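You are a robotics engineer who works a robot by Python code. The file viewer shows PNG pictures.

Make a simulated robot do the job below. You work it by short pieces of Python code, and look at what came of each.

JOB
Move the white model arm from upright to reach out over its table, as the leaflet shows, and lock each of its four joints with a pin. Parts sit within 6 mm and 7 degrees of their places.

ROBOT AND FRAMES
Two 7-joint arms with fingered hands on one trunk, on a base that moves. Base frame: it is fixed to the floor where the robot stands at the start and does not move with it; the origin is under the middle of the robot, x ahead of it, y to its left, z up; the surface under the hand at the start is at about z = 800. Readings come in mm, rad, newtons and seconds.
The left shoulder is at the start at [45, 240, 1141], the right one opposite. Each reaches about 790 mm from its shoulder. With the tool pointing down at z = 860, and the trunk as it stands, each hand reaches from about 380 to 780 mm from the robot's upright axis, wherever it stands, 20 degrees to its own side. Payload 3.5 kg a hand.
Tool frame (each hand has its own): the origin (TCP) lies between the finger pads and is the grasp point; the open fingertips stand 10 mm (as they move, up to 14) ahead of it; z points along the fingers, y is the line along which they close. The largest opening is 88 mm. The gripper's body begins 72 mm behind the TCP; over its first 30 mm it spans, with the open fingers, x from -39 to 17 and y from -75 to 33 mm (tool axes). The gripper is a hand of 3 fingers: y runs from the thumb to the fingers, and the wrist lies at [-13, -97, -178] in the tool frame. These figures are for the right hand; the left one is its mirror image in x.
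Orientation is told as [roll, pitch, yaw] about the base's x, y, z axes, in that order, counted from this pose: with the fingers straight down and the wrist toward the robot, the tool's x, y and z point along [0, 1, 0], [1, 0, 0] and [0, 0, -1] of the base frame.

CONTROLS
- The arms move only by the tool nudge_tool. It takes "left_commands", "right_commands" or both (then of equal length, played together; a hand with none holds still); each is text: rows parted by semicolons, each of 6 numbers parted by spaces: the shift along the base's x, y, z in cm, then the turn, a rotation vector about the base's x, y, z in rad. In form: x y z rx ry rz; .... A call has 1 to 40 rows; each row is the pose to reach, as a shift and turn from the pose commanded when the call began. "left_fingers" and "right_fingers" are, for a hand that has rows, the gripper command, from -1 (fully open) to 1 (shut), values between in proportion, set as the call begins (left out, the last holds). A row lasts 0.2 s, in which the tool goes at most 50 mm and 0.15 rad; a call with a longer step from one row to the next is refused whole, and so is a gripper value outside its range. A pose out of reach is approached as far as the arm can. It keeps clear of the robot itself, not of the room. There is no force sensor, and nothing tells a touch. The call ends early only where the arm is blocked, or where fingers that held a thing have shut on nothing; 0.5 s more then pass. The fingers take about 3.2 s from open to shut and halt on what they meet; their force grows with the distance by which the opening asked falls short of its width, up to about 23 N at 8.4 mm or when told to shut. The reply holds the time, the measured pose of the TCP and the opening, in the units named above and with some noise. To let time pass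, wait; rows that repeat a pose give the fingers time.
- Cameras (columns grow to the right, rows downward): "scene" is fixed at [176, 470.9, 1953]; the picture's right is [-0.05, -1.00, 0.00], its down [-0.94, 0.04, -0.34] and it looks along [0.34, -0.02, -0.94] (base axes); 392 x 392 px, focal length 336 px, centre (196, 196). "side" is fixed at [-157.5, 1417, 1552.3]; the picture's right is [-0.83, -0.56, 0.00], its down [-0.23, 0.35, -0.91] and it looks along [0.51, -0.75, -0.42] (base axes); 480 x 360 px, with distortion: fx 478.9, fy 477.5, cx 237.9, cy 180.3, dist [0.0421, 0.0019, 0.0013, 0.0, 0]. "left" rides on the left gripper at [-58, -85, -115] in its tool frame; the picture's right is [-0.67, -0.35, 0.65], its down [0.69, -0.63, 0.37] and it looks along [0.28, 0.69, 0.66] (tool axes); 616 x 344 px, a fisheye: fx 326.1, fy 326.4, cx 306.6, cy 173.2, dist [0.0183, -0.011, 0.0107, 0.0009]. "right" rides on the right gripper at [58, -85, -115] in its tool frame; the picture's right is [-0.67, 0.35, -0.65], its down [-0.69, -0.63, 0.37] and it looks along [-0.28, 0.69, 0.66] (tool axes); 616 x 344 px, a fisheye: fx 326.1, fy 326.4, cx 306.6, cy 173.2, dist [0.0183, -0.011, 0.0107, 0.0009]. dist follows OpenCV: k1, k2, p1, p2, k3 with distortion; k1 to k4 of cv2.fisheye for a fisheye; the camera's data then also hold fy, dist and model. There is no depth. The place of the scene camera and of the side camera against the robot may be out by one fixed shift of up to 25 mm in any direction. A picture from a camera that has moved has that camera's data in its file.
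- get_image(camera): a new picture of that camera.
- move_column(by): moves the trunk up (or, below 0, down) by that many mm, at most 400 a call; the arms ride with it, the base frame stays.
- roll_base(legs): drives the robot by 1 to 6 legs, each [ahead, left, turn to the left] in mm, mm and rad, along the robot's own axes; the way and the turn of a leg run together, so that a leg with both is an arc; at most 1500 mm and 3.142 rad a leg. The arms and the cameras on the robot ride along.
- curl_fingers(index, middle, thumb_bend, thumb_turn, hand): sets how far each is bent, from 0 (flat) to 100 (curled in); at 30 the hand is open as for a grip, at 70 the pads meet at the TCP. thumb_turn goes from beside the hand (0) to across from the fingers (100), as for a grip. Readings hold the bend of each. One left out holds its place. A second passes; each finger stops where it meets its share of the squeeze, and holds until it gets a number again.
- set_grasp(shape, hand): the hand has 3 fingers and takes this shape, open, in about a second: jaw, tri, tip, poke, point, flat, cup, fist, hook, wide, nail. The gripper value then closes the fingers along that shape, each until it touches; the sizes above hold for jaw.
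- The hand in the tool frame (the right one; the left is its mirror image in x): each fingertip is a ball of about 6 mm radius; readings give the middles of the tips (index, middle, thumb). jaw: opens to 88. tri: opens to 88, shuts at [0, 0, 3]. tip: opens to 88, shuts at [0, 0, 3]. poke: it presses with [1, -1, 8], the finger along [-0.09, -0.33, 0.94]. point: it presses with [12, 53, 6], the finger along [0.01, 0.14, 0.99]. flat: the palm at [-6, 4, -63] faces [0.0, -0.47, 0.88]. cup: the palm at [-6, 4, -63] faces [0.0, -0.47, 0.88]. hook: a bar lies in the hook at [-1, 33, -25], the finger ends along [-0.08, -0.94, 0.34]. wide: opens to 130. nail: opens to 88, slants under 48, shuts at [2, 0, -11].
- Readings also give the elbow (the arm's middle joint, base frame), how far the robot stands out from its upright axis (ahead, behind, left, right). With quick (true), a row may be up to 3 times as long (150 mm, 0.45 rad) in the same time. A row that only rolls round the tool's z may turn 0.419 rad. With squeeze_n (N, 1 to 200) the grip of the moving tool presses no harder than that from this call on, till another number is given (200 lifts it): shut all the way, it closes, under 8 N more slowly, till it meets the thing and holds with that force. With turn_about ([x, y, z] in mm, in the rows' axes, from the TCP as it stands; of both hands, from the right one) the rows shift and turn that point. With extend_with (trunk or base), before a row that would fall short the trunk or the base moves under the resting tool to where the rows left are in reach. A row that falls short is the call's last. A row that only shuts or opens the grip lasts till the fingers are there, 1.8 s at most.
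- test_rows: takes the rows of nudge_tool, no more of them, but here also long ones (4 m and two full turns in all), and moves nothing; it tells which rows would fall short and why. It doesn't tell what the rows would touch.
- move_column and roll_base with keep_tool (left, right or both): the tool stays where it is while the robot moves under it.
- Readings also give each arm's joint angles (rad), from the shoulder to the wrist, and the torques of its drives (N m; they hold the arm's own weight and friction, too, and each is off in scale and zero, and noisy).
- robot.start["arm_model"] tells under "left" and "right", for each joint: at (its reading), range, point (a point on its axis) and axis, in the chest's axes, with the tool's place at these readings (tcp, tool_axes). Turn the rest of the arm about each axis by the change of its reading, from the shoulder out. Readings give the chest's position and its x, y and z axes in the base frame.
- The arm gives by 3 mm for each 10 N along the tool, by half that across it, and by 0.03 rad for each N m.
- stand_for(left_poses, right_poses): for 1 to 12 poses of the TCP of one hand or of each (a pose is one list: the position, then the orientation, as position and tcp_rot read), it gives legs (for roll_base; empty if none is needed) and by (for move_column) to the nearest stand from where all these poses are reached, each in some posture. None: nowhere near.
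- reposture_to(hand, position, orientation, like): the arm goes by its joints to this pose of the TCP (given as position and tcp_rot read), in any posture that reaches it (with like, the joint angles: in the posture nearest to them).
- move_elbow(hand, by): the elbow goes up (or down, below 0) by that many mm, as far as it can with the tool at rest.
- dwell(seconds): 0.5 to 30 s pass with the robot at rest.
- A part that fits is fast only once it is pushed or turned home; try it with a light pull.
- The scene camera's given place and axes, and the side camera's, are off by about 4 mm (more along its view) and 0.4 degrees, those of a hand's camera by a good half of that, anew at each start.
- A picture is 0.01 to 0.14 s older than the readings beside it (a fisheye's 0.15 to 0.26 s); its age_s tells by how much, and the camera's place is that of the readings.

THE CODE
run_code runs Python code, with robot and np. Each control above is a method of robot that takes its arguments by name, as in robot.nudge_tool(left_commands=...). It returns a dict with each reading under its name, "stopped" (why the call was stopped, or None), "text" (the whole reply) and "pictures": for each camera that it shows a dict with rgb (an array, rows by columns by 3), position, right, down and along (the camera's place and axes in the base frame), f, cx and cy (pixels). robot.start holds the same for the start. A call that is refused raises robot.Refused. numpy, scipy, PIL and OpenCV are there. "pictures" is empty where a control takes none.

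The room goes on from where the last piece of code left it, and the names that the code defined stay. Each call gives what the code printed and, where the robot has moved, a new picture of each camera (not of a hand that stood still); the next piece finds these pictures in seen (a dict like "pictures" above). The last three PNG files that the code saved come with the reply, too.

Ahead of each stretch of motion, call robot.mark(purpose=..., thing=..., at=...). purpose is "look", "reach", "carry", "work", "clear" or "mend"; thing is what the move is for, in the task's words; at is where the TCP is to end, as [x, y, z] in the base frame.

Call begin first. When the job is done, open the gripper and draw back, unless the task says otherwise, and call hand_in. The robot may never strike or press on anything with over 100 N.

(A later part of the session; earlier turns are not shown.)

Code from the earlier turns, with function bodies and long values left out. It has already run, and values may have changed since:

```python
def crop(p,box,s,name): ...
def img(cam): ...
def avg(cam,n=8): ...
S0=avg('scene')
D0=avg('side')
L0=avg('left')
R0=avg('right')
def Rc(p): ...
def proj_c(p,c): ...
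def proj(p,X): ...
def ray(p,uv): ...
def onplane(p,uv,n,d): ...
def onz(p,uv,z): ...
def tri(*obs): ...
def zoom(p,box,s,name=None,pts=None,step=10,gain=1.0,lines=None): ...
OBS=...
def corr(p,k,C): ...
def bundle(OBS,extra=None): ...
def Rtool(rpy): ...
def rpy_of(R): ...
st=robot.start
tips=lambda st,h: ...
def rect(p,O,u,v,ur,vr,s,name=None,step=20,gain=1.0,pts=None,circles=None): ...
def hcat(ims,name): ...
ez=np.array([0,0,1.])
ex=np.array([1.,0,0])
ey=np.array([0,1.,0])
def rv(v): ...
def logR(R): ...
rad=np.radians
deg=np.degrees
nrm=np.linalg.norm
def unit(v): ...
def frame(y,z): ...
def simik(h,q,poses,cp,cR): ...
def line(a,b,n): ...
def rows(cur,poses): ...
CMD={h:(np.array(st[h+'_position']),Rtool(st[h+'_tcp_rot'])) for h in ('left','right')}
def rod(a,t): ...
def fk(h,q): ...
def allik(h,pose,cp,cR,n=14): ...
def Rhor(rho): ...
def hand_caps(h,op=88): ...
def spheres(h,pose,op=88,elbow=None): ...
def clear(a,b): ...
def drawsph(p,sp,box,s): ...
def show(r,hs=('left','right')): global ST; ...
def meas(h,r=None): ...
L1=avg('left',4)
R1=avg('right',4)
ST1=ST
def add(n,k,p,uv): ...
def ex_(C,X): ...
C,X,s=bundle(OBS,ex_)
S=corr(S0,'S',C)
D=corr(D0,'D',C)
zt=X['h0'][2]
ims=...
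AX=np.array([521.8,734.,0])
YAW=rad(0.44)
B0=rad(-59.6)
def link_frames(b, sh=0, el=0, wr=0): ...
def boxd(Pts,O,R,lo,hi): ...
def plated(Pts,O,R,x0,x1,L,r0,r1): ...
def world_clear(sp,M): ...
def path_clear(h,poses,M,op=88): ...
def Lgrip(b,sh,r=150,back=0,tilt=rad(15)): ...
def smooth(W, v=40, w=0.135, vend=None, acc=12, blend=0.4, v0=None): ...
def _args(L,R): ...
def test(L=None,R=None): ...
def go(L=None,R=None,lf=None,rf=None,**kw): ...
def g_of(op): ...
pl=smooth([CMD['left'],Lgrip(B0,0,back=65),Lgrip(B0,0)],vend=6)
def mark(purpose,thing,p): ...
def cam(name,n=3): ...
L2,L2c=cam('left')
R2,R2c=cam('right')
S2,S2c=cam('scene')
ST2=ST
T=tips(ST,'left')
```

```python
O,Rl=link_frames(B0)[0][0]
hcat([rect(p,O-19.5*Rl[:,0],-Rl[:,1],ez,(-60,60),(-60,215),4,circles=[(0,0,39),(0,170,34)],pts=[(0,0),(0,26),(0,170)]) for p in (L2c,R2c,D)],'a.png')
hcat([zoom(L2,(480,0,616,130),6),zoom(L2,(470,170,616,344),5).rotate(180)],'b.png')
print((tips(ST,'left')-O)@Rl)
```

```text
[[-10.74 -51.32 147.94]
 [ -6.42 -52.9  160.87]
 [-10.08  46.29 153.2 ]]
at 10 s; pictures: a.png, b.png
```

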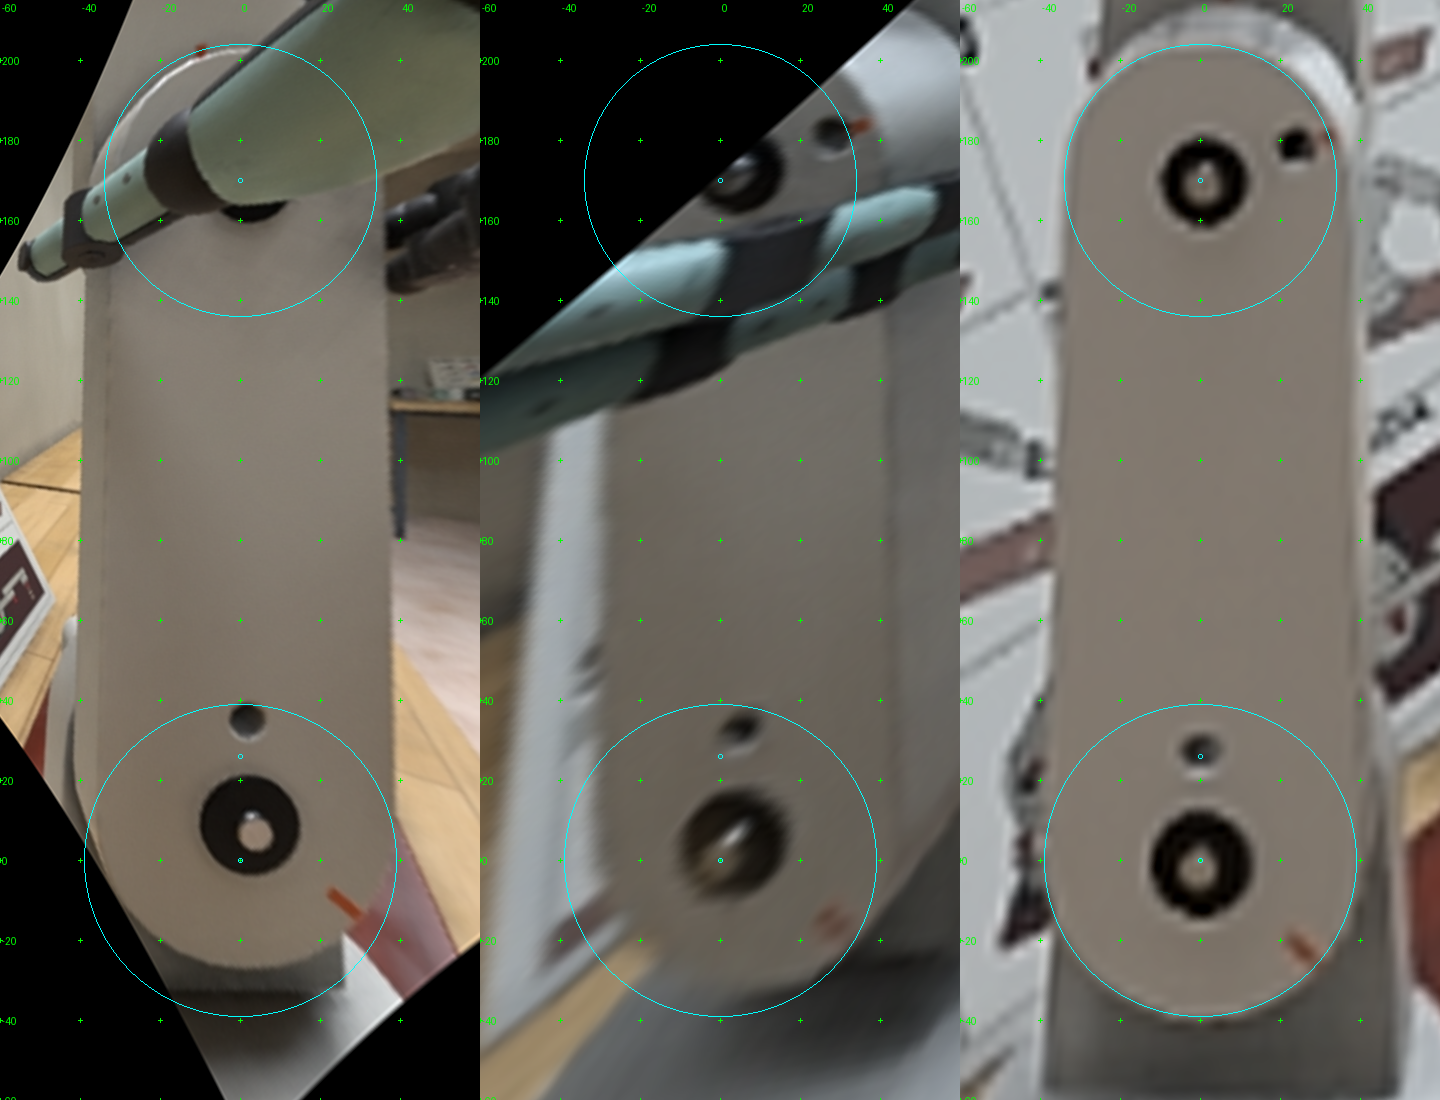

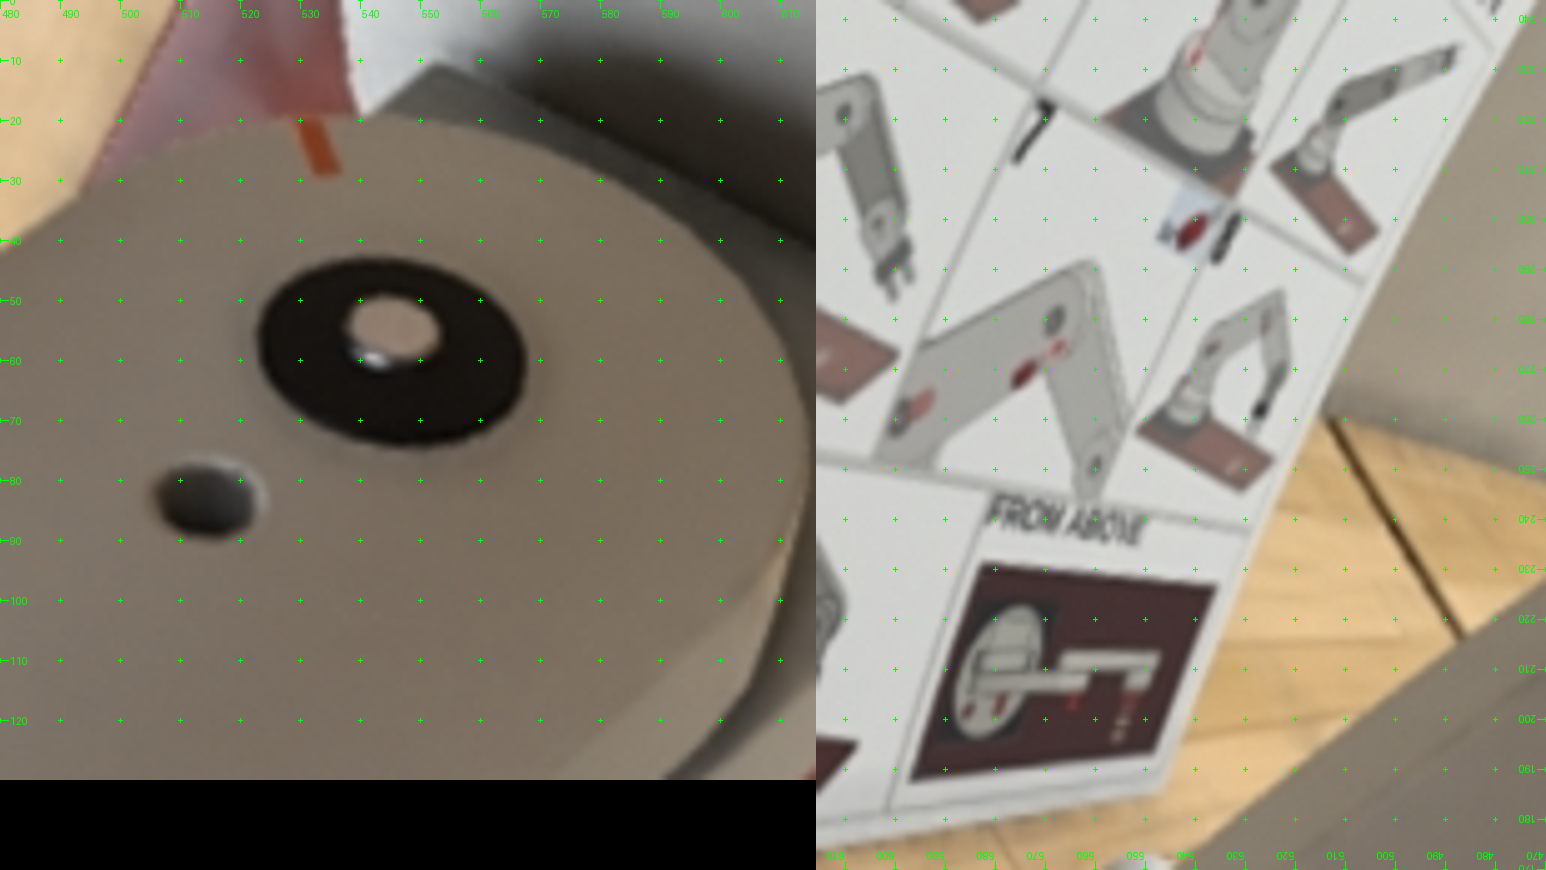

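```python
for q in (st,ST1,ST2): print(q['right_position'],q['right_tcp_rot'],q['robot x, y, heading'],q['chest position'],q['right_joint angles'],q['chest axes'])
np.set_printoptions(precision=3)
for p,q,h in ((R0,st,'right'),(R1,ST1,'right'),(R2,ST2,'right'),(L0,st,'left'),(L1,ST1,'left'),(L2,ST2,'left'),(ST2['pictures']['left'],ST2,'left'),(img('left'),ST2,'left'),(img('right'),ST2,'right')):
    pp,RR=meas(h,q); print(h,p['position'],(p['position']-pp)@RR,(Rc(p)@RR).ravel())
np.set_printoptions(precision=2)
def fkw(h,q):
    p,R,_,_=fk(h,q[h+'_joint angles']); cR=np.array(q['chest axes']).T
    return cR@p+q['chest position'],cR@R
for q in (st,ST1,ST2):
    for h in ('left','right'):
        a=fkw(h,q); b=meas(h,q); print(h,a[0]-b[0],deg(logR(a[1]@b[1].T)))
D2,D2c=cam('side')
zoom(D2,(100,160,200,215),12,'a.png',pts=proj(D2c,tips(ST,'left')),gain=1.4)
```

```text
[339.5, 52.8, 1100.3] [-0.001, 0.002, 0.001] [-2.6, 3.1, -0.003] [16.1, 2.1, 1141.9] [2.244, 0.586, -1.312, 2.124, -2.281, 1.988, -1.768] [[0.9888, -0.0003, -0.1491], [0.0, 1.0, -0.0019], [0.1491, 0.0018, 0.9888]]
[310.1, 683.8, 1099.9] [-0.003, 0.003, -0.004] [-28.7, 628.8, -0.004] [-11.9, 633.1, 1141.4] [2.246, 0.585, -1.312, 2.122, -2.279, 1.988, -1.77] [[0.9888, -0.0038, -0.149], [0.0034, 1.0, -0.0028], [0.149, 0.0023, 0.9888]]
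[308.7, 682.4, 1099.8] [-0.001, 0.003, -0.004] [-28.8, 628.7, -0.004] [-11.3, 631.3, 1141.7] [2.25, 0.583, -1.311, 2.122, -2.278, 1.991, -1.768] [[0.9886, -0.0036, -0.1507], [0.0035, 1.0, -0.001], [0.1507, 0.0005, 0.9886]]
Traceback (most recent call last):
  File "code17", line 4, in <module>
    for p,q,h in ((R0,st,'right'),(R1,ST1,'right'),(R2,ST2,'right'),(L0,st,'left'),(L1,ST1,'left'),(L2,ST2,'left'),(ST2['pictures']['left'],ST2,'left'),(img('left'),ST2,'left'),(img('right'),ST2,'right')):
                                                                                                                    ~~~~~~~~~~~~~~~^^^^^^^^
KeyError: 'left'
at 10 s; pictures: none, as the robot has not moved
```

```python
print(ST2['pictures'].keys(),seen.keys())
np.set_printoptions(precision=3)
for p,q,h in ((R0,st,'right'),(R1,ST1,'right'),(R2,ST2,'right'),(L0,st,'left'),(L1,ST1,'left'),(L2,ST2,'left'),(img('left'),ST2,'left'),(img('left'),ST2,'left'),(img('right'),ST2,'right')):
    pp,RR=meas(h,q); print(h,p['position'],(p['position']-pp)@RR,(Rc(p)@RR).ravel(),p['age_s'])
np.set_printoptions(precision=2)
def fkw(h,q):
    p,R,_,_=fk(h,q[h+'_joint angles']); cR=np.array(q['chest axes']).T
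    return cR@p+q['chest position'],cR@R
for q in (st,ST1,ST2):
    for h in ('left','right'):
        a=fkw(h,q); b=meas(h,q); print(h,a[0]-b[0],deg(logR(a[1]@b[1].T)))
D2,D2c=cam('side')
zoom(D2,(100,160,200,215),12,'a.png',pts=proj(D2c,tips(ST,'left')),gain=1.4)
```

```text
dict_keys([]) dict_keys(['scene', 'right', 'left', 'side'])
right [ 255.1  112.5 1215.3] [  59.67   -84.57  -114.891] [-0.67   0.348 -0.656 -0.685 -0.63   0.366 -0.285  0.695  0.66 ] 0.195
right [ 225.3  742.4 1215.3] [  57.915  -85.38  -115.319] [-0.669  0.349 -0.656 -0.687 -0.627  0.366 -0.284  0.696  0.66 ] 0.208
right [ 227.   740.8 1216.3] [  57.956  -82.282 -116.312] [-0.669  0.349 -0.656 -0.686 -0.629  0.365 -0.285  0.695  0.66 ] 0.215
left [ 239.6  399.6 1263.7] [ -57.01   -86.332 -117.371] [-0.671 -0.349  0.655  0.686 -0.628  0.368  0.283  0.696  0.66 ] 0.179
left [ 212.9 1028.6 1263. ] [ -59.937  -86.414 -116.089] [-0.669 -0.35   0.656  0.687 -0.628  0.366  0.284  0.695  0.66 ] 0.193
left [ 521.8  893.8 1075.5] [ -58.327  -84.276 -114.9  ] [-0.67  -0.348  0.656  0.685 -0.63   0.366  0.286  0.694  0.66 ] 0.199
left [ 521.8  893.8 1075.5] [ -58.327  -84.276 -114.9  ] [-0.67  -0.348  0.656  0.685 -0.63   0.366  0.286  0.694  0.66 ] 0.199
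left [ 521.8  893.8 1075.5] [ -58.327  -84.276 -114.9  ] [-0.67  -0.348  0.656  0.685 -0.63   0.366  0.286  0.694  0.66 ] 0.199
right [ 227.   740.8 1216.3] [  57.956  -82.282 -116.312] [-0.669  0.349 -0.656 -0.686 -0.629  0.365 -0.285  0.695  0.66 ] 0.215
left [-3.12 -2.02  3.26] [ 0.1  -0.05 -0.18]
right [-3.66 -1.19  1.95] [ 0.1  -0.08 -0.04]
left [-2.97 -2.42  2.16] [ 0.15 -0.05 -0.13]
right [-2.27 -1.96  2.3 ] [ 0.08 -0.13  0.1 ]
left [-3.   -1.23  2.16] [ 0.11 -0.1   0.07]
right [-1.29 -1.91  3.07] [ 0.05 -0.15  0.03]
at 10 s; pictures: a.png
```

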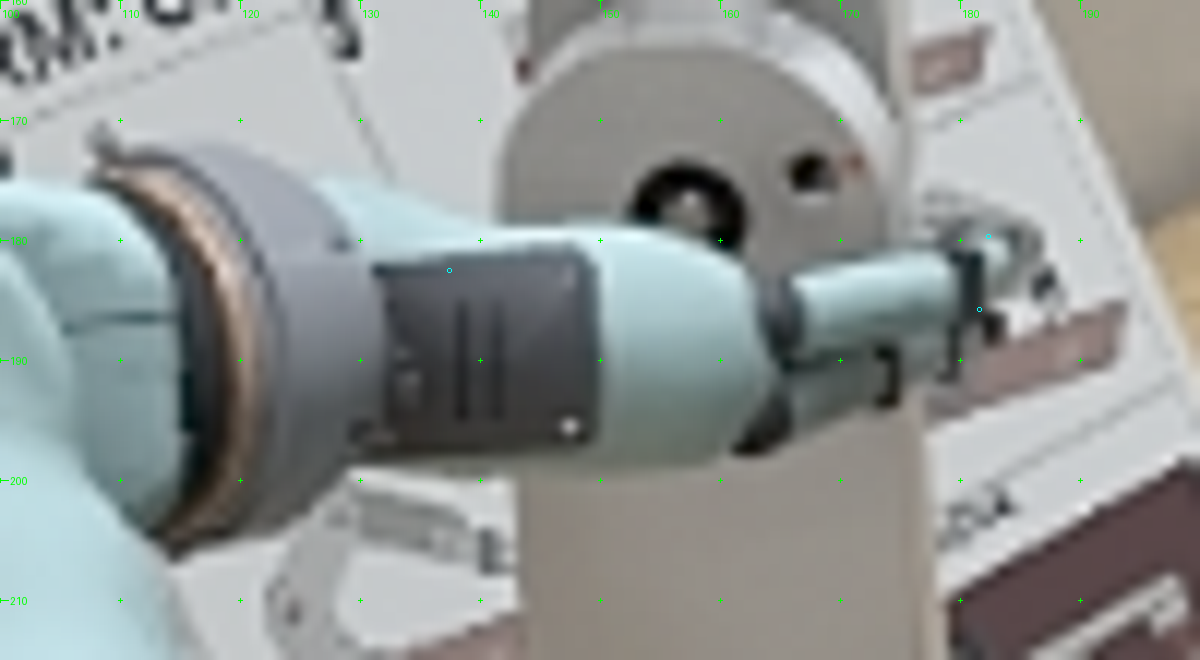

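```python
import time
PAR={}; VIEWS={}; OB=[]
def par(n,v,s): v=np.atleast_1d(np.array(v,float)); PAR[n]=dict(v=v.copy(),m=v.copy(),s=np.ones_like(v)*s)
for k in 'SD': par('c'+k,np.zeros(6),[3,3,5,.005,.005,.005])
for k in 'LR': par('c'+k,np.zeros(6),[1.7,1.7,2.7,.004,.004,.004])
par('shift',np.zeros(3),14)
for n in ['FR','NR','NL','FL','RL','p1','p2','p3','p4','b1','b5','pl','lTL','lTR','lBR']: par(n,X[n],30)
par('ax',[521.8,734,950],10); par('yaw',YAW,.02); par('nf',19.5,3); par('zt',-75,3); par('h0',[-35,30],5); par('Rt',62,2); par('zm',[-81,-96],3)
par('rh',[26,24,19],2); par('rl',[38,34,27],2); par('LL',[170,160,112],[1,1,2]); par('ma',rad([50,70,60]),.02); par('post',[2,45],3); par('tipo',[10.5,16],2); par('rm',[38,34,27],3)
par('b_0',B0,.05); par('s_0',0,.004); par('e_0',0,.004); par('w_0',0,.004)
def view(n,k,p,state,sp=1.5,sr=.003):
    VIEWS[n]=(k,p,state)
    if k in 'LR': par('v'+n,np.zeros(6),[sp]*3+[sr]*3)
def vals(): return {k:v['v'] for k,v in PAR.items()}
def vcam(n,V=None):
    V=V or vals(); k,p,_=VIEWS[n]
    return corr(p,k,{k:V['c'+k]+(V['v'+n] if k in 'LR' else 0),'shift':V['shift']})
def frames(V,state):
    b,s_,e,w=[V[a][0] if isinstance(a,str) else a for a in state]; Rb=rod(ez,V['yaw'][0]+b); O=V['ax']
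    R1_=Rb@rod(ex,s_); R2_=Rb@rod(ex,s_+e); R3_=Rb@rod(ex,s_+e+w); E=O+R1_[:,2]*V['LL'][0]; W=E+R2_[:,2]*V['LL'][1]
    return [(O,Rb),(O,R1_),(E,R2_),(W,R3_),(O,rod(ez,V['yaw'][0]))]
def point(n,V,F):
    if n in V and len(V[n])==3: return V[n]
    nf=V['nf'][0]; L=V['LL']; ma=V['ma']; rh=V['rh']; rl=V['rl']; sn,cs=np.sin(ma),np.cos(ma)
    if n=='h0': i,q=0,(*V['h0'],V['zt'][0])
    elif n=='m0': i,q=0,(-V['Rt'][0],0,V['zm'][0])
    elif n=='mf': i,q=4,(-V['Rt'][0],0,V['zm'][1])
    elif n=='postN': i,q=0,(V['post'][0],-V['post'][1],V['zt'][0])
    elif n=='postF': i,q=0,(V['post'][0],V['post'][1],V['zt'][0])
    elif n=='shub': i,q=1,(-nf-.5,0,0)
    elif n=='sh_h': i,q=1,(-nf,0,rh[0])
    elif n=='sh_m': i,q=1,(-nf,-rl[0]*sn[0],-rl[0]*cs[0])
    elif n=='el': i,q=1,(-nf-.5,0,L[0])
    elif n=='el_h': i,q=1,(-nf,-rh[1]*sn[1],L[0]+rh[1]*cs[1])
    elif n=='whub': i,q=3,(-nf-.5,0,0)
    elif n=='wr_h': i,q=3,(-nf,0,rh[2])
    elif n=='wr_m': i,q=3,(-nf,-rl[2]*sn[2],-rl[2]*cs[2])
    elif n=='tf': i,q=3,(-V['tipo'][0],V['tipo'][1],L[2])
    elif n=='tn': i,q=3,(-V['tipo'][0],-V['tipo'][1],L[2])
    return F[i][0]+F[i][1]@np.array(q)
def ob(v,n,uv,s=.4): OB.append((v,n,np.array(uv,float),s))
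def resid(V,detail=False):
    cams={n:vcam(n,V) for n in {o[0] for o in OB}}; Fs={n:frames(V,VIEWS[n][2]) for n in cams}; r=[]
    for v,n,uv,s_ in OB:
        if n=='edge1':
            O,R=Fs[v][1]; q=(onplane(cams[v],uv,R[:,0],R[:,0]@O-V['nf'][0])-O)@R; t=np.clip(q[2]/V['LL'][0],0,1)
            e=np.array([np.hypot(q[1],q[2]-t*V['LL'][0])-(V['rl'][0]*(1-t)+V['rl'][1]*t)])
        else: e=proj(cams[v],point(n,V,Fs[v]))-uv
        r.append((v,n,e) if detail else e/s_)
    if detail: return r
    z=np.array([V[k][2] for k in ('FR','NR','NL','FL')]); r.append((z-z.mean())/.3)
    z=np.array([V[k][2] for k in ('p1','p2','p3','p4')]); r.append((z-z.mean())/.3)
    d=V['NL']+V['FL']-V['NR']-V['FR']; r.append([(np.arctan2(-d[0],d[1])-V['yaw'][0])/.001])
    return np.concatenate(r)
def solve(keys=None,it=4):
    keys=keys or list(PAR); sz=[len(PAR[k]['v']) for k in keys]; ix=np.r_[0,np.cumsum(sz)]
    m=np.concatenate([PAR[k]['m'] for k in keys]); sg=np.concatenate([PAR[k]['s'] for k in keys]); x=(np.concatenate([PAR[k]['v'] for k in keys])-m)/sg
    def f(x):
        V=vals(); y=m+x*sg
        for i,k in enumerate(keys): V[k]=y[ix[i]:ix[i+1]]
        return resid(V)
    for i in range(it):
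        r0=f(x)
        if i%2==0: J=np.array([(f(x+1e-3*e)-r0)/1e-3 for e in np.eye(len(x))]).T
        w=1/np.sqrt(1+(r0/2)**2); H=J.T@(J*w[:,None])+np.eye(len(x)); x=x-np.linalg.solve(H,J.T@(w*r0)+x)
    y=m+x*sg; sd=np.sqrt(np.diag(np.linalg.inv(H)))*sg
    for i,k in enumerate(keys): PAR[k]['v']=y[ix[i]:ix[i+1]]; PAR[k]['sd']=sd[ix[i]:ix[i+1]]
    for k in 'SDLR': C[k]=PAR['c'+k]['v']
    C['shift']=PAR['shift']['v']
    print('rms',np.sqrt(np.mean(f(x)**2)))
def pv(*ks):
    for k in ks:
        v=PAR[k]['v'].copy(); sd=PAR[k].get('sd',v*0).copy()
        if len(v)==6: v[3:]=deg(v[3:]); sd[3:]=deg(sd[3:])
        elif k[1:2]=='_' or k in('yaw','ma'): v=deg(v); sd=deg(sd)
        print(k,v,'+-',sd)
s0=('b_0','s_0','e_0','w_0'); nm={}
for n,k,p in (('S0','S',S0),('D0','D',D0),('L0','L',L0),('R0','R',R0),('L1','L',L1),('R1','R',R1),('L2','L',L2)): view(n,k,p,s0); nm[id(p)]=n
for n in OBS:
    for k,p,uv in OBS[n]: ob(nm[id(p)],n,uv,.7 if n[0]=='l' or n in('pl','postN','postF') or (n=='el' and k=='S') else .35)
ob('D0','whub',(152,106)); ob('D0','wr_h',(151.3,96.9)); ob('D0','wr_m',(163.3,112.5),.6); ob('D0','sh_m',(175.4,254.2),.6)
ob('L2','shub',(545.3,58.8),.6); ob('L2','sh_h',(514.8,83),.6); ob('L2','sh_m',(531,19),.8); ob('L2','postN',(553,10.5),1); ob('L2','lBR',(558.5,184.5),1.2)
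for uv in [(262,197),(310,160),(400,97),(510,23),(560,23),(590,40),(610,62),(612,90),(590,112),(400,260),(440,229),(231,290),(250,311),(290,324)]: ob('L2','edge1',uv,.5)
for uv in [(145,235),(179.3,235),(163,258.9),(141.7,180),(174.2,185),(157,163.3)]: ob('D0','edge1',uv,1.2)
for uv in [(318,53),(280,88),(226,128),(224,115),(240,77),(290,25)]: ob('R1','edge1',uv,1.5)
t0=time.time(); solve(); print(time.time()-t0)
pv(*[k for k in PAR])
print([(v,n,np.round(e,1)) for v,n,e in resid(vals(),True) if nrm(e)>.7])
def truepose(n,h,pose):
    # hand pose implied by the view's correction (nominal mount)
    k,p,_=VIEWS[n]; q=corr(p,k,{k:PAR['v'+n]['v']}); m=1 if h=='right' else -1
    Mc=np.array([[-.6693,.349*m,-.656*m],[-.686*m,-.6287,.366],[-.2845*m,.695,.66]]); u,_,vt=np.linalg.svd(Mc); Mc=u@vt
    R=Rc(q).T@Mc; return q['position']-R@np.array([58*m,-85,-115.3]),R
tp=truepose('L2','left',None); print(tp[0],CMD['left'][0],deg(logR(tp[1]@CMD['left'][1].T)))
O,Rl=frames(vals(),s0)[1]; print((tp[0]+np.array(ST['left_fingertips'])@tp[1].T-O)@Rl)
```

```text
rms 0.8746027042507777
3.277285575866699
cS [-0.06 -0.59 -2.98  0.26 -0.38 -0.1 ] +- [2.66 2.52 3.42 0.14 0.15 0.12]
cD [-0.04  1.47 -0.17 -0.04  0.04  0.02] +- [2.54 2.61 3.56 0.1  0.12 0.12]
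cL [ 0.72 -0.61 -3.12  0.14 -0.09  0.06] +- [1.38 1.12 1.34 0.15 0.15 0.12]
cR [ 1.29  0.39 -0.96  0.06  0.19 -0.1 ] +- [1.29 1.34 1.73 0.15 0.15 0.13]
shift [-3.02 13.73 -2.18] +- [3.3  3.44 3.52]
FR [608.43 374.32 813.49] +- [1.56 1.56 1.7 ]
NR [434.54 373.2  813.46] +- [1.27 1.46 1.68]
NL [432.28 808.22 813.53] +- [1.24 1.38 1.69]
FL [606.88 808.81 813.63] +- [1.58 1.47 1.7 ]
RL [481.29 288.76 805.95] +- [1.5  1.66 2.02]
p1 [481.9  252.68 864.47] +- [1.4  1.55 1.71]
p2 [482.04 216.53 864.39] +- [1.44 1.6  1.72]
p3 [482.17 180.69 864.43] +- [1.48 1.66 1.73]
p4 [482.27 145.12 864.45] +- [1.52 1.73 1.73]
b1 [511.97 459.48 812.71] +- [1.39 1.46 1.87]
b5 [448.07 459.19 812.49] +- [1.32 1.45 1.84]
pl [455.64 793.43 832.21] +- [1.46 1.5  2.03]
lTL [ 813.75  785.45 1066.88] +- [3.07 2.25 2.73]
lTR [ 806.94  366.44 1062.25] +- [4.03 1.91 2.92]
lBR [656.78 373.11 798.06] +- [2.07 1.78 2.49]
ax [519.66 729.09 951.75] +- [1.19 1.39 1.5 ]
yaw [0.25] +- [0.15]
nf [19.63] +- [0.5]
zt [-74.43] +- [0.72]
h0 [-36.02  29.77] +- [0.66 0.53]
Rt [61.63] +- [0.49]
zm [-81.45 -96.31] +- [0.73 0.75]
rh [25.97 24.21 18.85] +- [0.41 0.65 0.91]
rl [39.27 36.48 26.36] +- [0.32 0.39 1.07]
LL [168.76 160.29 111.54] +- [0.62 0.72 0.82]
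ma [49.33 70.   60.03] +- [0.69 0.93 1.08]
post [ 3.18 45.15] +- [0.78 0.5 ]
tipo [10.64 16.09] +- [1.27 0.37]
rm [38. 34. 27.] +- [3. 3. 3.]
b_0 [-60.19] +- [0.33]
s_0 [0.04] +- [0.14]
e_0 [-0.02] +- [0.17]
w_0 [-0.09] +- [0.21]
vL0 [ 0.89 -0.2   0.78  0.03 -0.07  0.03] +- [1.23 1.28 1.22 0.14 0.14 0.13]
vR0 [-0.24  0.03 -0.97 -0.03  0.1   0.02] +- [1.3  1.27 1.3  0.14 0.15 0.13]
vL1 [ 0.21 -0.13 -0.15 -0.03  0.02  0.01] +- [1.33 1.31 1.32 0.14 0.14 0.15]
vR1 [ 1.24  0.28  0.67  0.07  0.01 -0.08] +- [1.18 1.21 1.26 0.13 0.14 0.12]
vL2 [-0.54 -0.14 -1.6   0.07 -0.   -0.01] +- [1.2  1.32 1.32 0.16 0.16 0.13]
[('S0', 'el', array([1. , 0.5])), ('L0', 'pl', array([-0.8,  0. ])), ('S0', 'lBR', array([-1. , -0.4])), ('D0', 'lBR', array([-1.2,  1.1])), ('R1', 'postN', array([-1. ,  0.8])), ('L2', 'shub', array([-0.8,  0.4])), ('L2', 'sh_m', array([-0.2,  0.7])), ('L2', 'lBR', array([-6.5,  0.3])), ('L2', 'edge1', array([1.1])), ('L2', 'edge1', array([-0.8])), ('L2', 'edge1', array([-3.2])), ('L2', 'edge1', array([-0.7])), ('L2', 'edge1', array([1.1])), ('L2', 'edge1', array([-1.2])), ('L2', 'edge1', array([-0.7])), ('L2', 'edge1', array([2.])), ('D0', 'edge1', array([1.9])), ('D0', 'edge1', array([-1.9])), ('D0', 'edge1', array([-0.9])), ('D0', 'edge1', array([-1.6])), ('R1', 'edge1', array([2.7])), ('R1', 'edge1', array([1.])), ('R1', 'edge1', array([3.9]))]
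[ 513.62  743.58 1102.94] [ 515.39  744.73 1100.  ] [-0.4   0.03  0.01]
[[-14.16 -46.67 146.37]
 [ -9.82 -48.15 159.3 ]
 [-15.    50.95 151.35]]
at 10 s; pictures: none, as the robot has not moved
```

```python
OB[:]=[o for o in OB if not(o[1]=='edge1' or (o[1]=='lBR'))]
LOFF=np.array([0,-2.8,0.])
def LG(b,sh,**k): p,R=Lgrip(b,sh,**k); return p+LOFF,R
r=go(L=[LG(B0,0)],lf=1,squeeze_n=20)
L3,L3c=cam('left'); R3,R3c=cam('right'); S3,S3c=cam('scene'); ST3=ST
T=tips(ST,'left')
zoom(R3,(230,0,400,110),7,'a.png',pts=proj(R3c,T),gain=1.5)
zoom(S3,(35,115,130,230),9,'b.png',pts=proj(S3c,T),gain=1.3)
```

```text
t 11.0 stopped None
left pos [514.2, 739.9, 1102.4] err [-1.19 -2.03  2.4 ] [-0.3  -0.05 -0.1 ] open 73.4 tips [[-4.5, 41.0, 3.1], [9.5, 44.2, 2.9], [0.5, -43.1, 2.1]]
   q [0.963, 0.546, 0.021, 1.501, 2.569, -1.951, -1.616] tq [13.32, 5.15, 3.11, 3.36, 0.43, 0.46, 0.0] elbow [279.2, 978.6, 990.3] bend [37.0, 35.0, 38.0, 97.0]
at 11 s; pictures: scene, left, side, a.png, b.png
```

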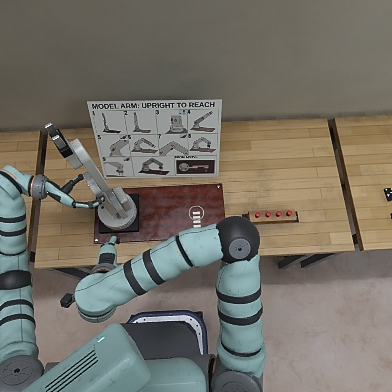

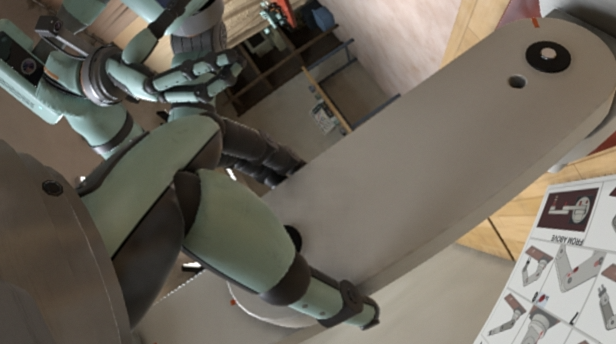

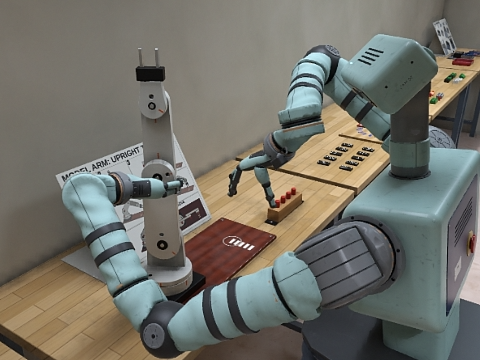

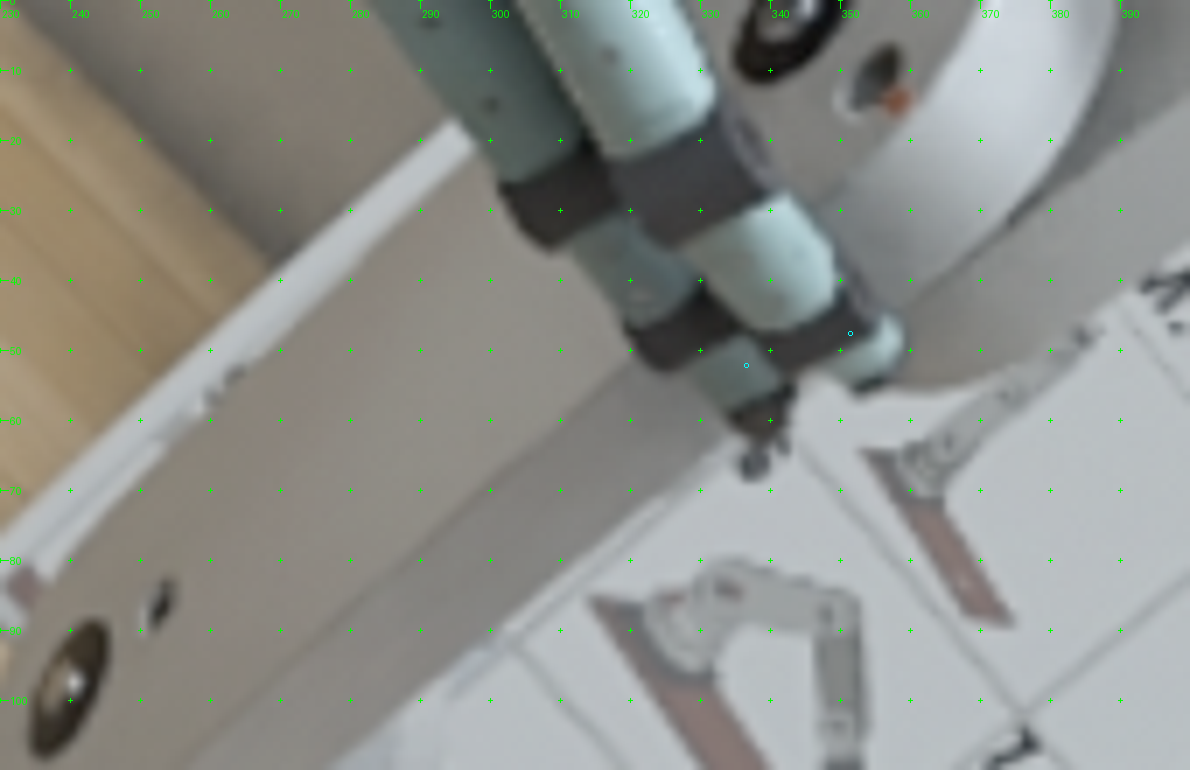

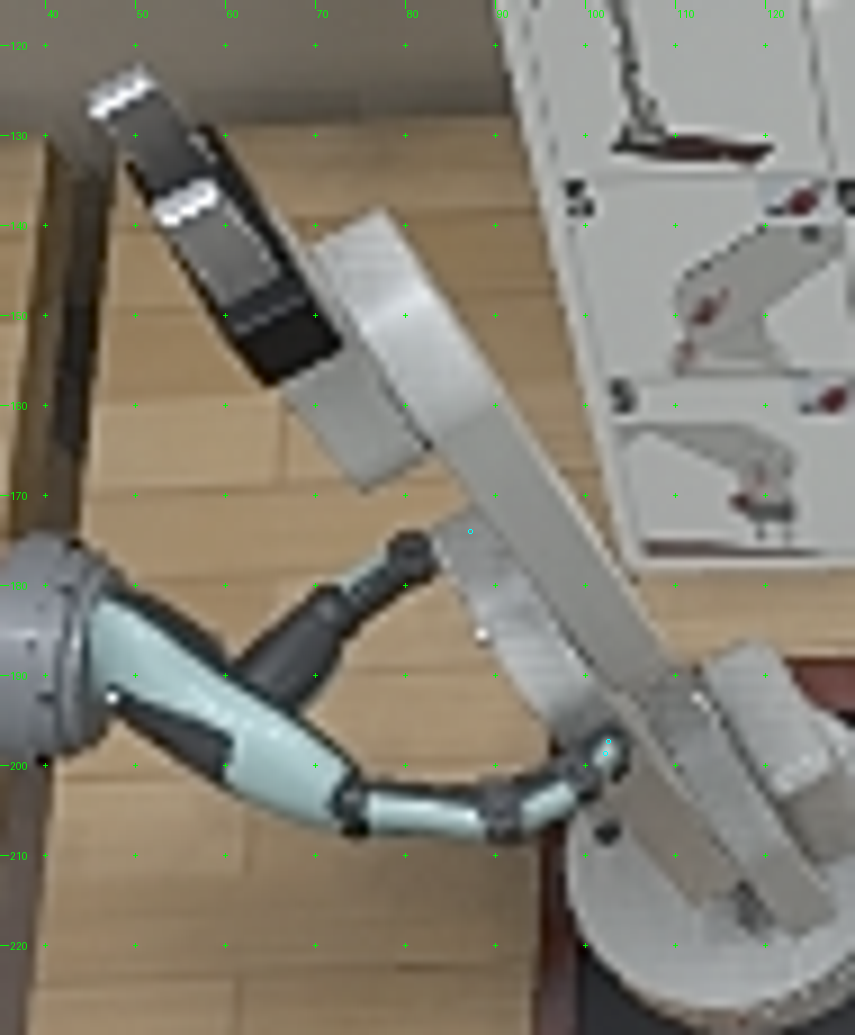

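```python
time.sleep(1.5)
L3b,_=cam('left'); R3b,_=cam('right')
hcat([zoom(L3,(230,120,400,344),4,gain=1.5),zoom(L3b,(230,120,400,344),4,gain=1.5)],'a.png')
def arc(fn,a0,a1,step=rad(6),acc=rad(2)):
    Lh=abs(a1-a0)
    for n in range(1,60):
        s_=np.array([min(step,acc*(k+1),acc*(n-k)) for k in range(n)])
        if s_.sum()>=Lh: break
    return [fn(a0+(a1-a0)*t) for t in np.cumsum(s_)/s_.sum()]
pl=arc(lambda b:LG(b,0),B0,0)
print(len(pl)); test(L=pl)
```

```text
12
every row is in reach
left fingertips at the last pose, as now bent (base frame): [[509.0, 687.0, 1097.0], [513.0, 686.0, 1110.0], [509.0, 770.0, 1102.0]]
at 11 s; pictures: scene, side, a.png
```

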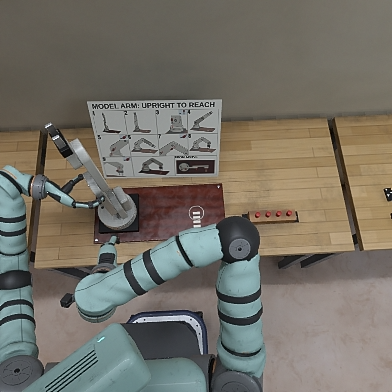

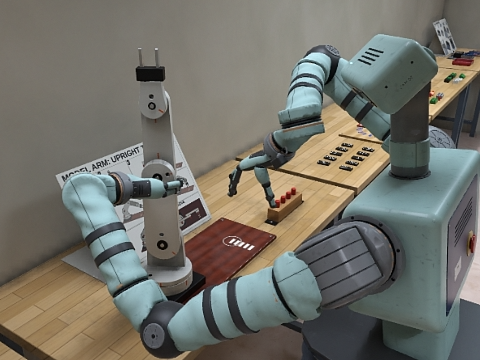

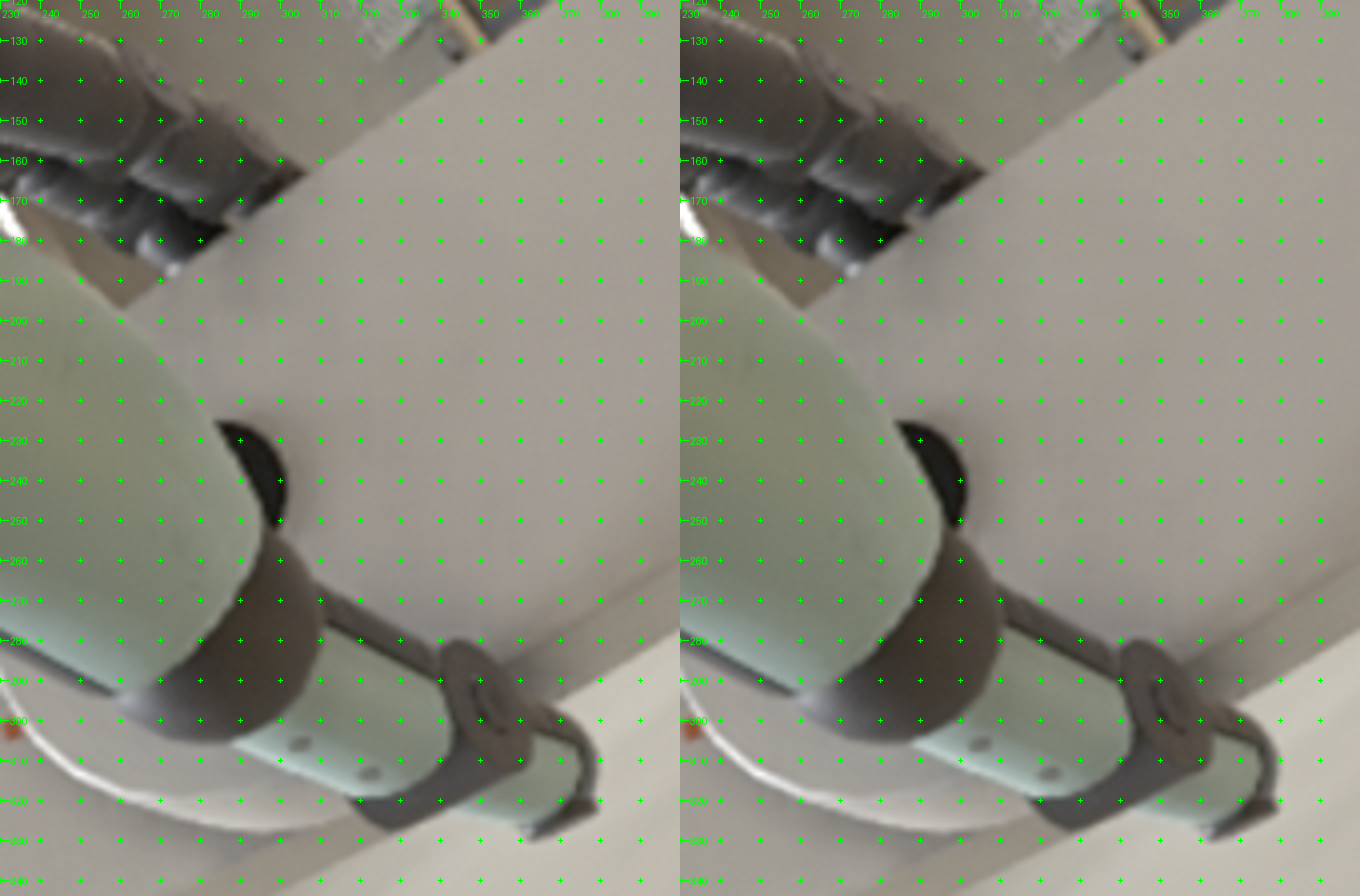

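```python
mark('work','white model arm, base joint',pl[-1][0])
r=go(L=pl)
L4,L4c=cam('left'); R4,R4c=cam('right'); S4,S4c=cam('scene'); D4,D4c=cam('side'); ST4=ST
zoom(R4,(115,70,305,220),7,'a.png',gain=1.3)
zoom(S4,(35,115,160,250),8,'b.png',gain=1.3)
```

```text
t 13.9 stopped None
left pos [507.6, 728.7, 1102.5] err [-1.7 -2.4  2.5] [-0.11 -0.06 -0.17] open 68.4 tips [[-4.8, 40.0, 4.1], [9.7, 39.7, 3.0], [-1.3, -39.9, 2.8]]
   q [0.737, 0.272, -0.068, 2.274, 1.063, -1.618, -0.831] tq [11.95, 1.16, 1.36, 3.21, 0.1, 0.88, 0.04] elbow [232.4, 917.5, 911.3] bend [39.0, 39.0, 41.0, 98.0]
at 14 s; pictures: scene, left, side, a.png, b.png
```

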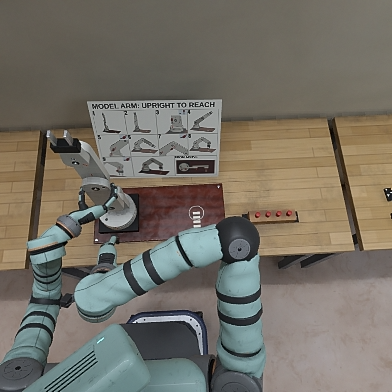

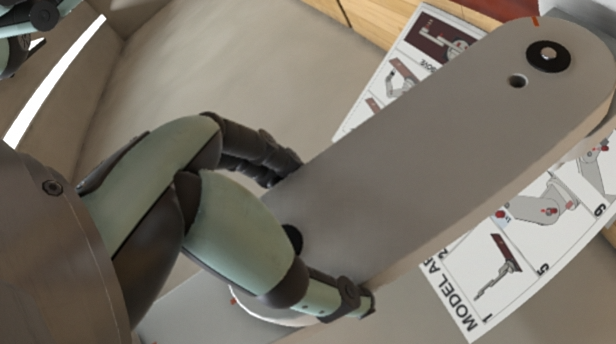

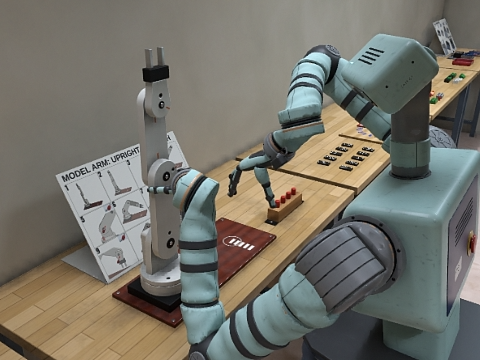

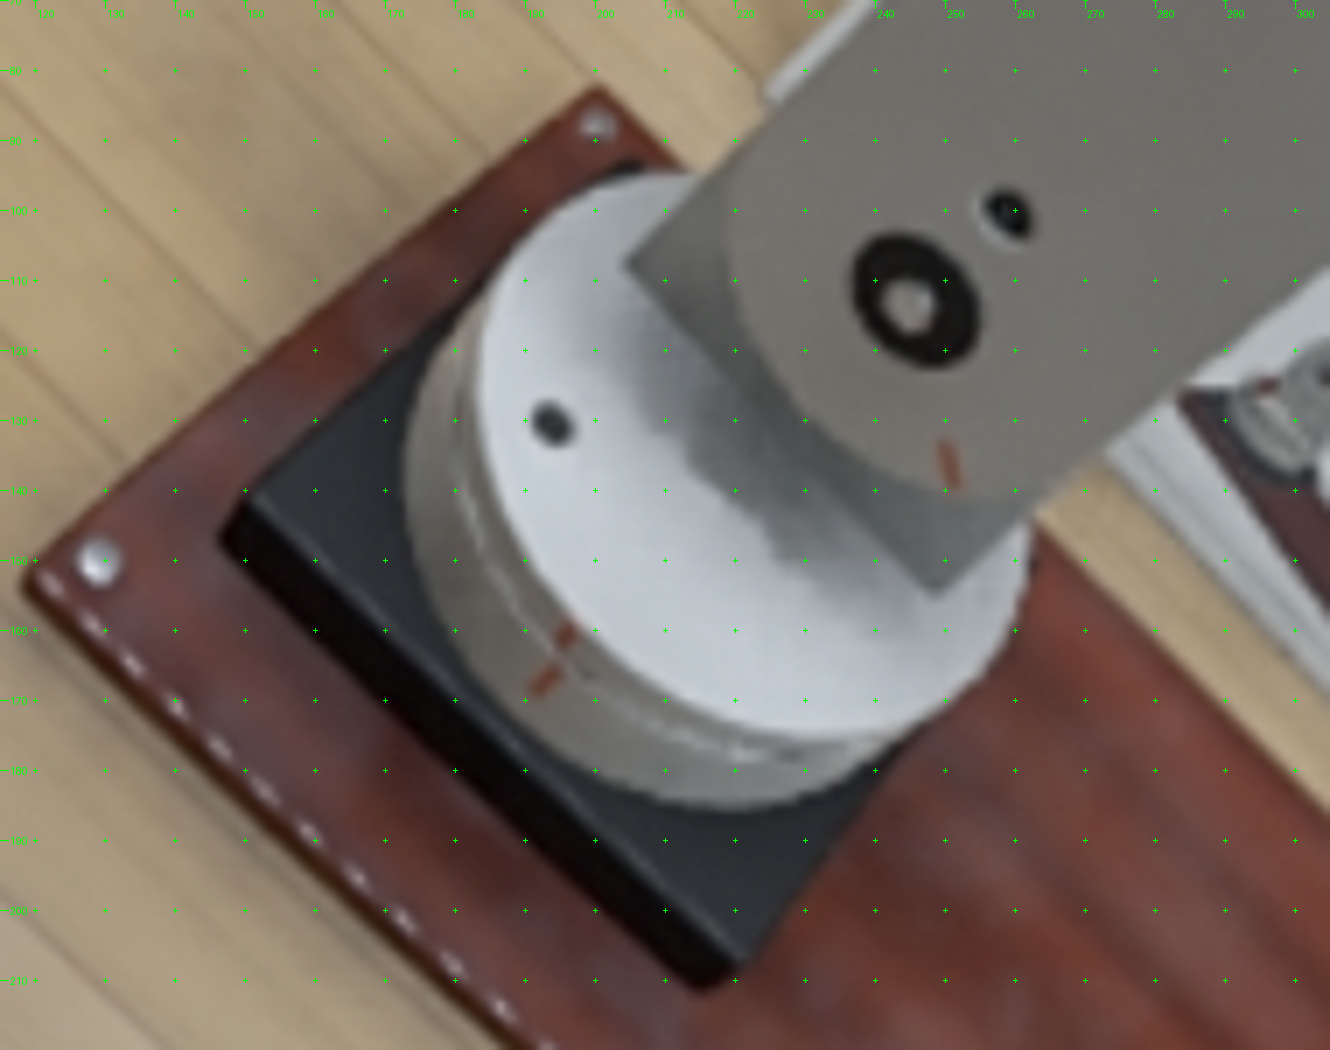

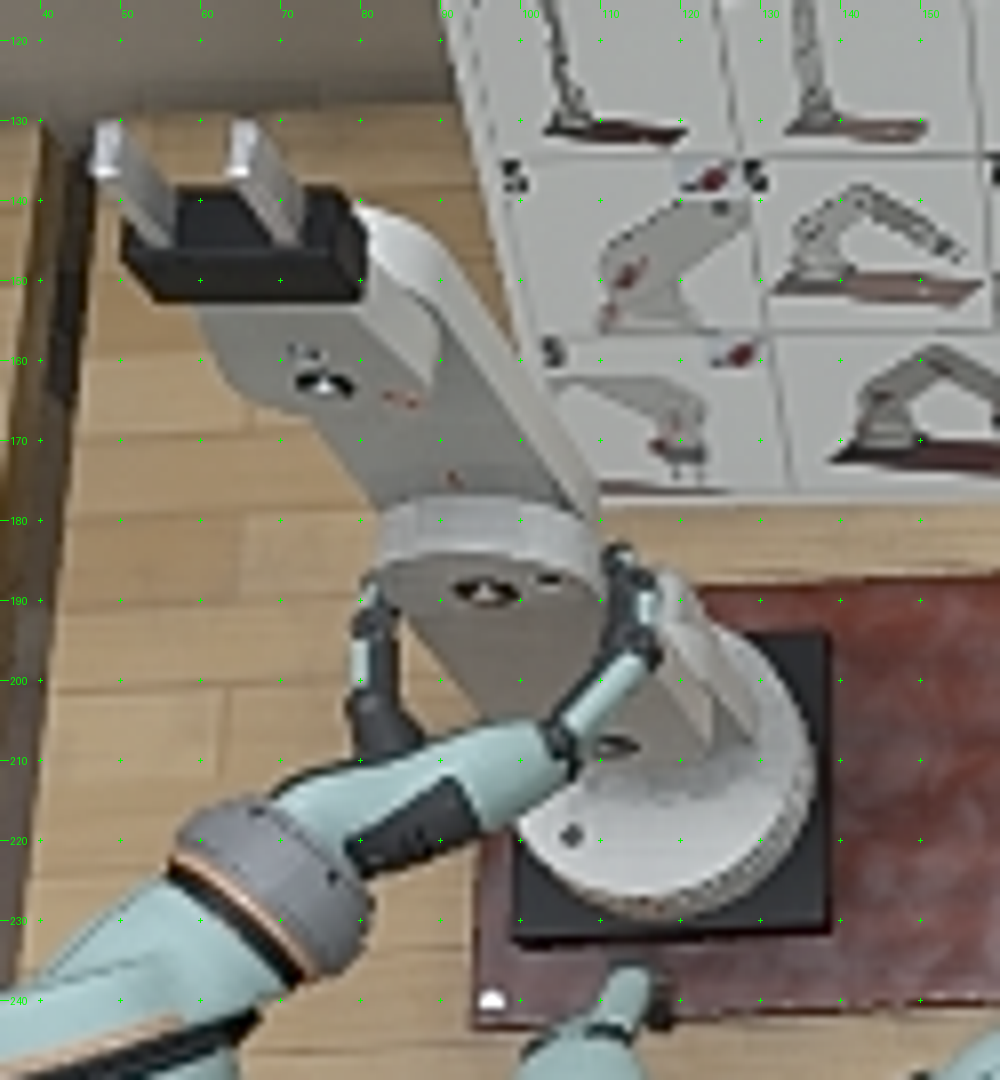

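```python
def cen(p,uv,r=4,mode='red'):
    a=p['rgb'].astype(float); x0=int(uv[0]-r);y0=int(uv[1]-r); w=a[y0:y0+2*r+2,x0:x0+2*r+2]
    v={'red':w[...,0]-(w[...,1]+w[...,2])/2,'dark':-w.mean(2),'bright':w.mean(2)}[mode]
    Y,Xg=np.mgrid[:v.shape[0],:v.shape[1]]; Xg=Xg+x0+.5;Y=Y+y0+.5; m=np.hypot(Xg-uv[0],Y-uv[1])<=r
    lo=np.percentile(v[m],25); hi=np.percentile(v[m],97); v=np.clip((v-lo)/(hi-lo)-.25,0,.5)*m
    return np.array([(v*Xg).sum(),(v*Y).sum()])/v.sum()
par('b_1',-.03,.1); par('s_1',0,.03)
s1=('b_1','s_1','e_0','w_0')
for n,k,p in (('R4','R',R4),('S4','S',S4),('D4','D',D4),('L4','L',L4)): view(n,k,p,s1)
m0=cen(R4,(195.8,160.8),3); mf=cen(R4,(192.7,167.5),4); print(m0,mf)
for n,uv in dict(m0=m0,mf=mf,h0=(193.9,130.5),NL=(129,150.4),FL=(200.3,87.6),pl=(151,141),shub=(245.8,112.8),sh_h=(258.6,101),sh_m=(251.7,140),postN=(248.7,155.2),postF=(203.9,107.5)).items(): ob('R4',n,uv,.6 if n[0]=='p' else .3)
for n,uv in dict(tf=(48.3,133.6),tn=(65.3,133.2),h0=(106.4,219.4),whub=(75.5,162.8),el=(95.5,188.9),el_h=(103.7,187.5),shub=(111.4,208.3)).items(): ob('S4',n,uv)
solve(); pv('b_0','b_1','s_1','ax','yaw','h0','nf','cR','cL','p1')
def rectF(n,i,x,ur,vr,s,**k):
    O,R=frames(vals(),VIEWS[n][2])[i]; return rect(vcam(n),O+x*R[:,0],-R[:,1],R[:,2],ur,vr,s,**k)
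rectF('R4',4,-62,(-25,25),(-115,-65),14,name='a.png',step=5,gain=1.3)
hcat([zoom(D4,(125,40,190,130),8),zoom(D4,(125,220,200,310),8)],'b.png')
zoom(L4,(490,0,616,110),8,'c.png')
```

```text
[196.03 160.72] [192.98 167.27]
rms 0.4106293999429176
b_0 [-59.7] +- [0.42]
b_1 [-2.73] +- [0.37]
s_1 [0.08] +- [0.16]
ax [520.66 729.81 951.66] +- [1.2  1.39 1.5 ]
yaw [0.27] +- [0.14]
h0 [-36.15  29.89] +- [0.54 0.35]
nf [19.85] +- [0.44]
cR [ 0.81  0.08 -1.79  0.02  0.17 -0.14] +- [1.23 1.33 1.67 0.14 0.14 0.12]
cL [ 1.18 -0.4  -2.26  0.1  -0.07  0.09] +- [1.39 1.14 1.38 0.15 0.16 0.14]
p1 [482.15 253.74 865.2 ] +- [1.44 1.58 1.7 ]
at 14 s; pictures: a.png, b.png, c.png
```

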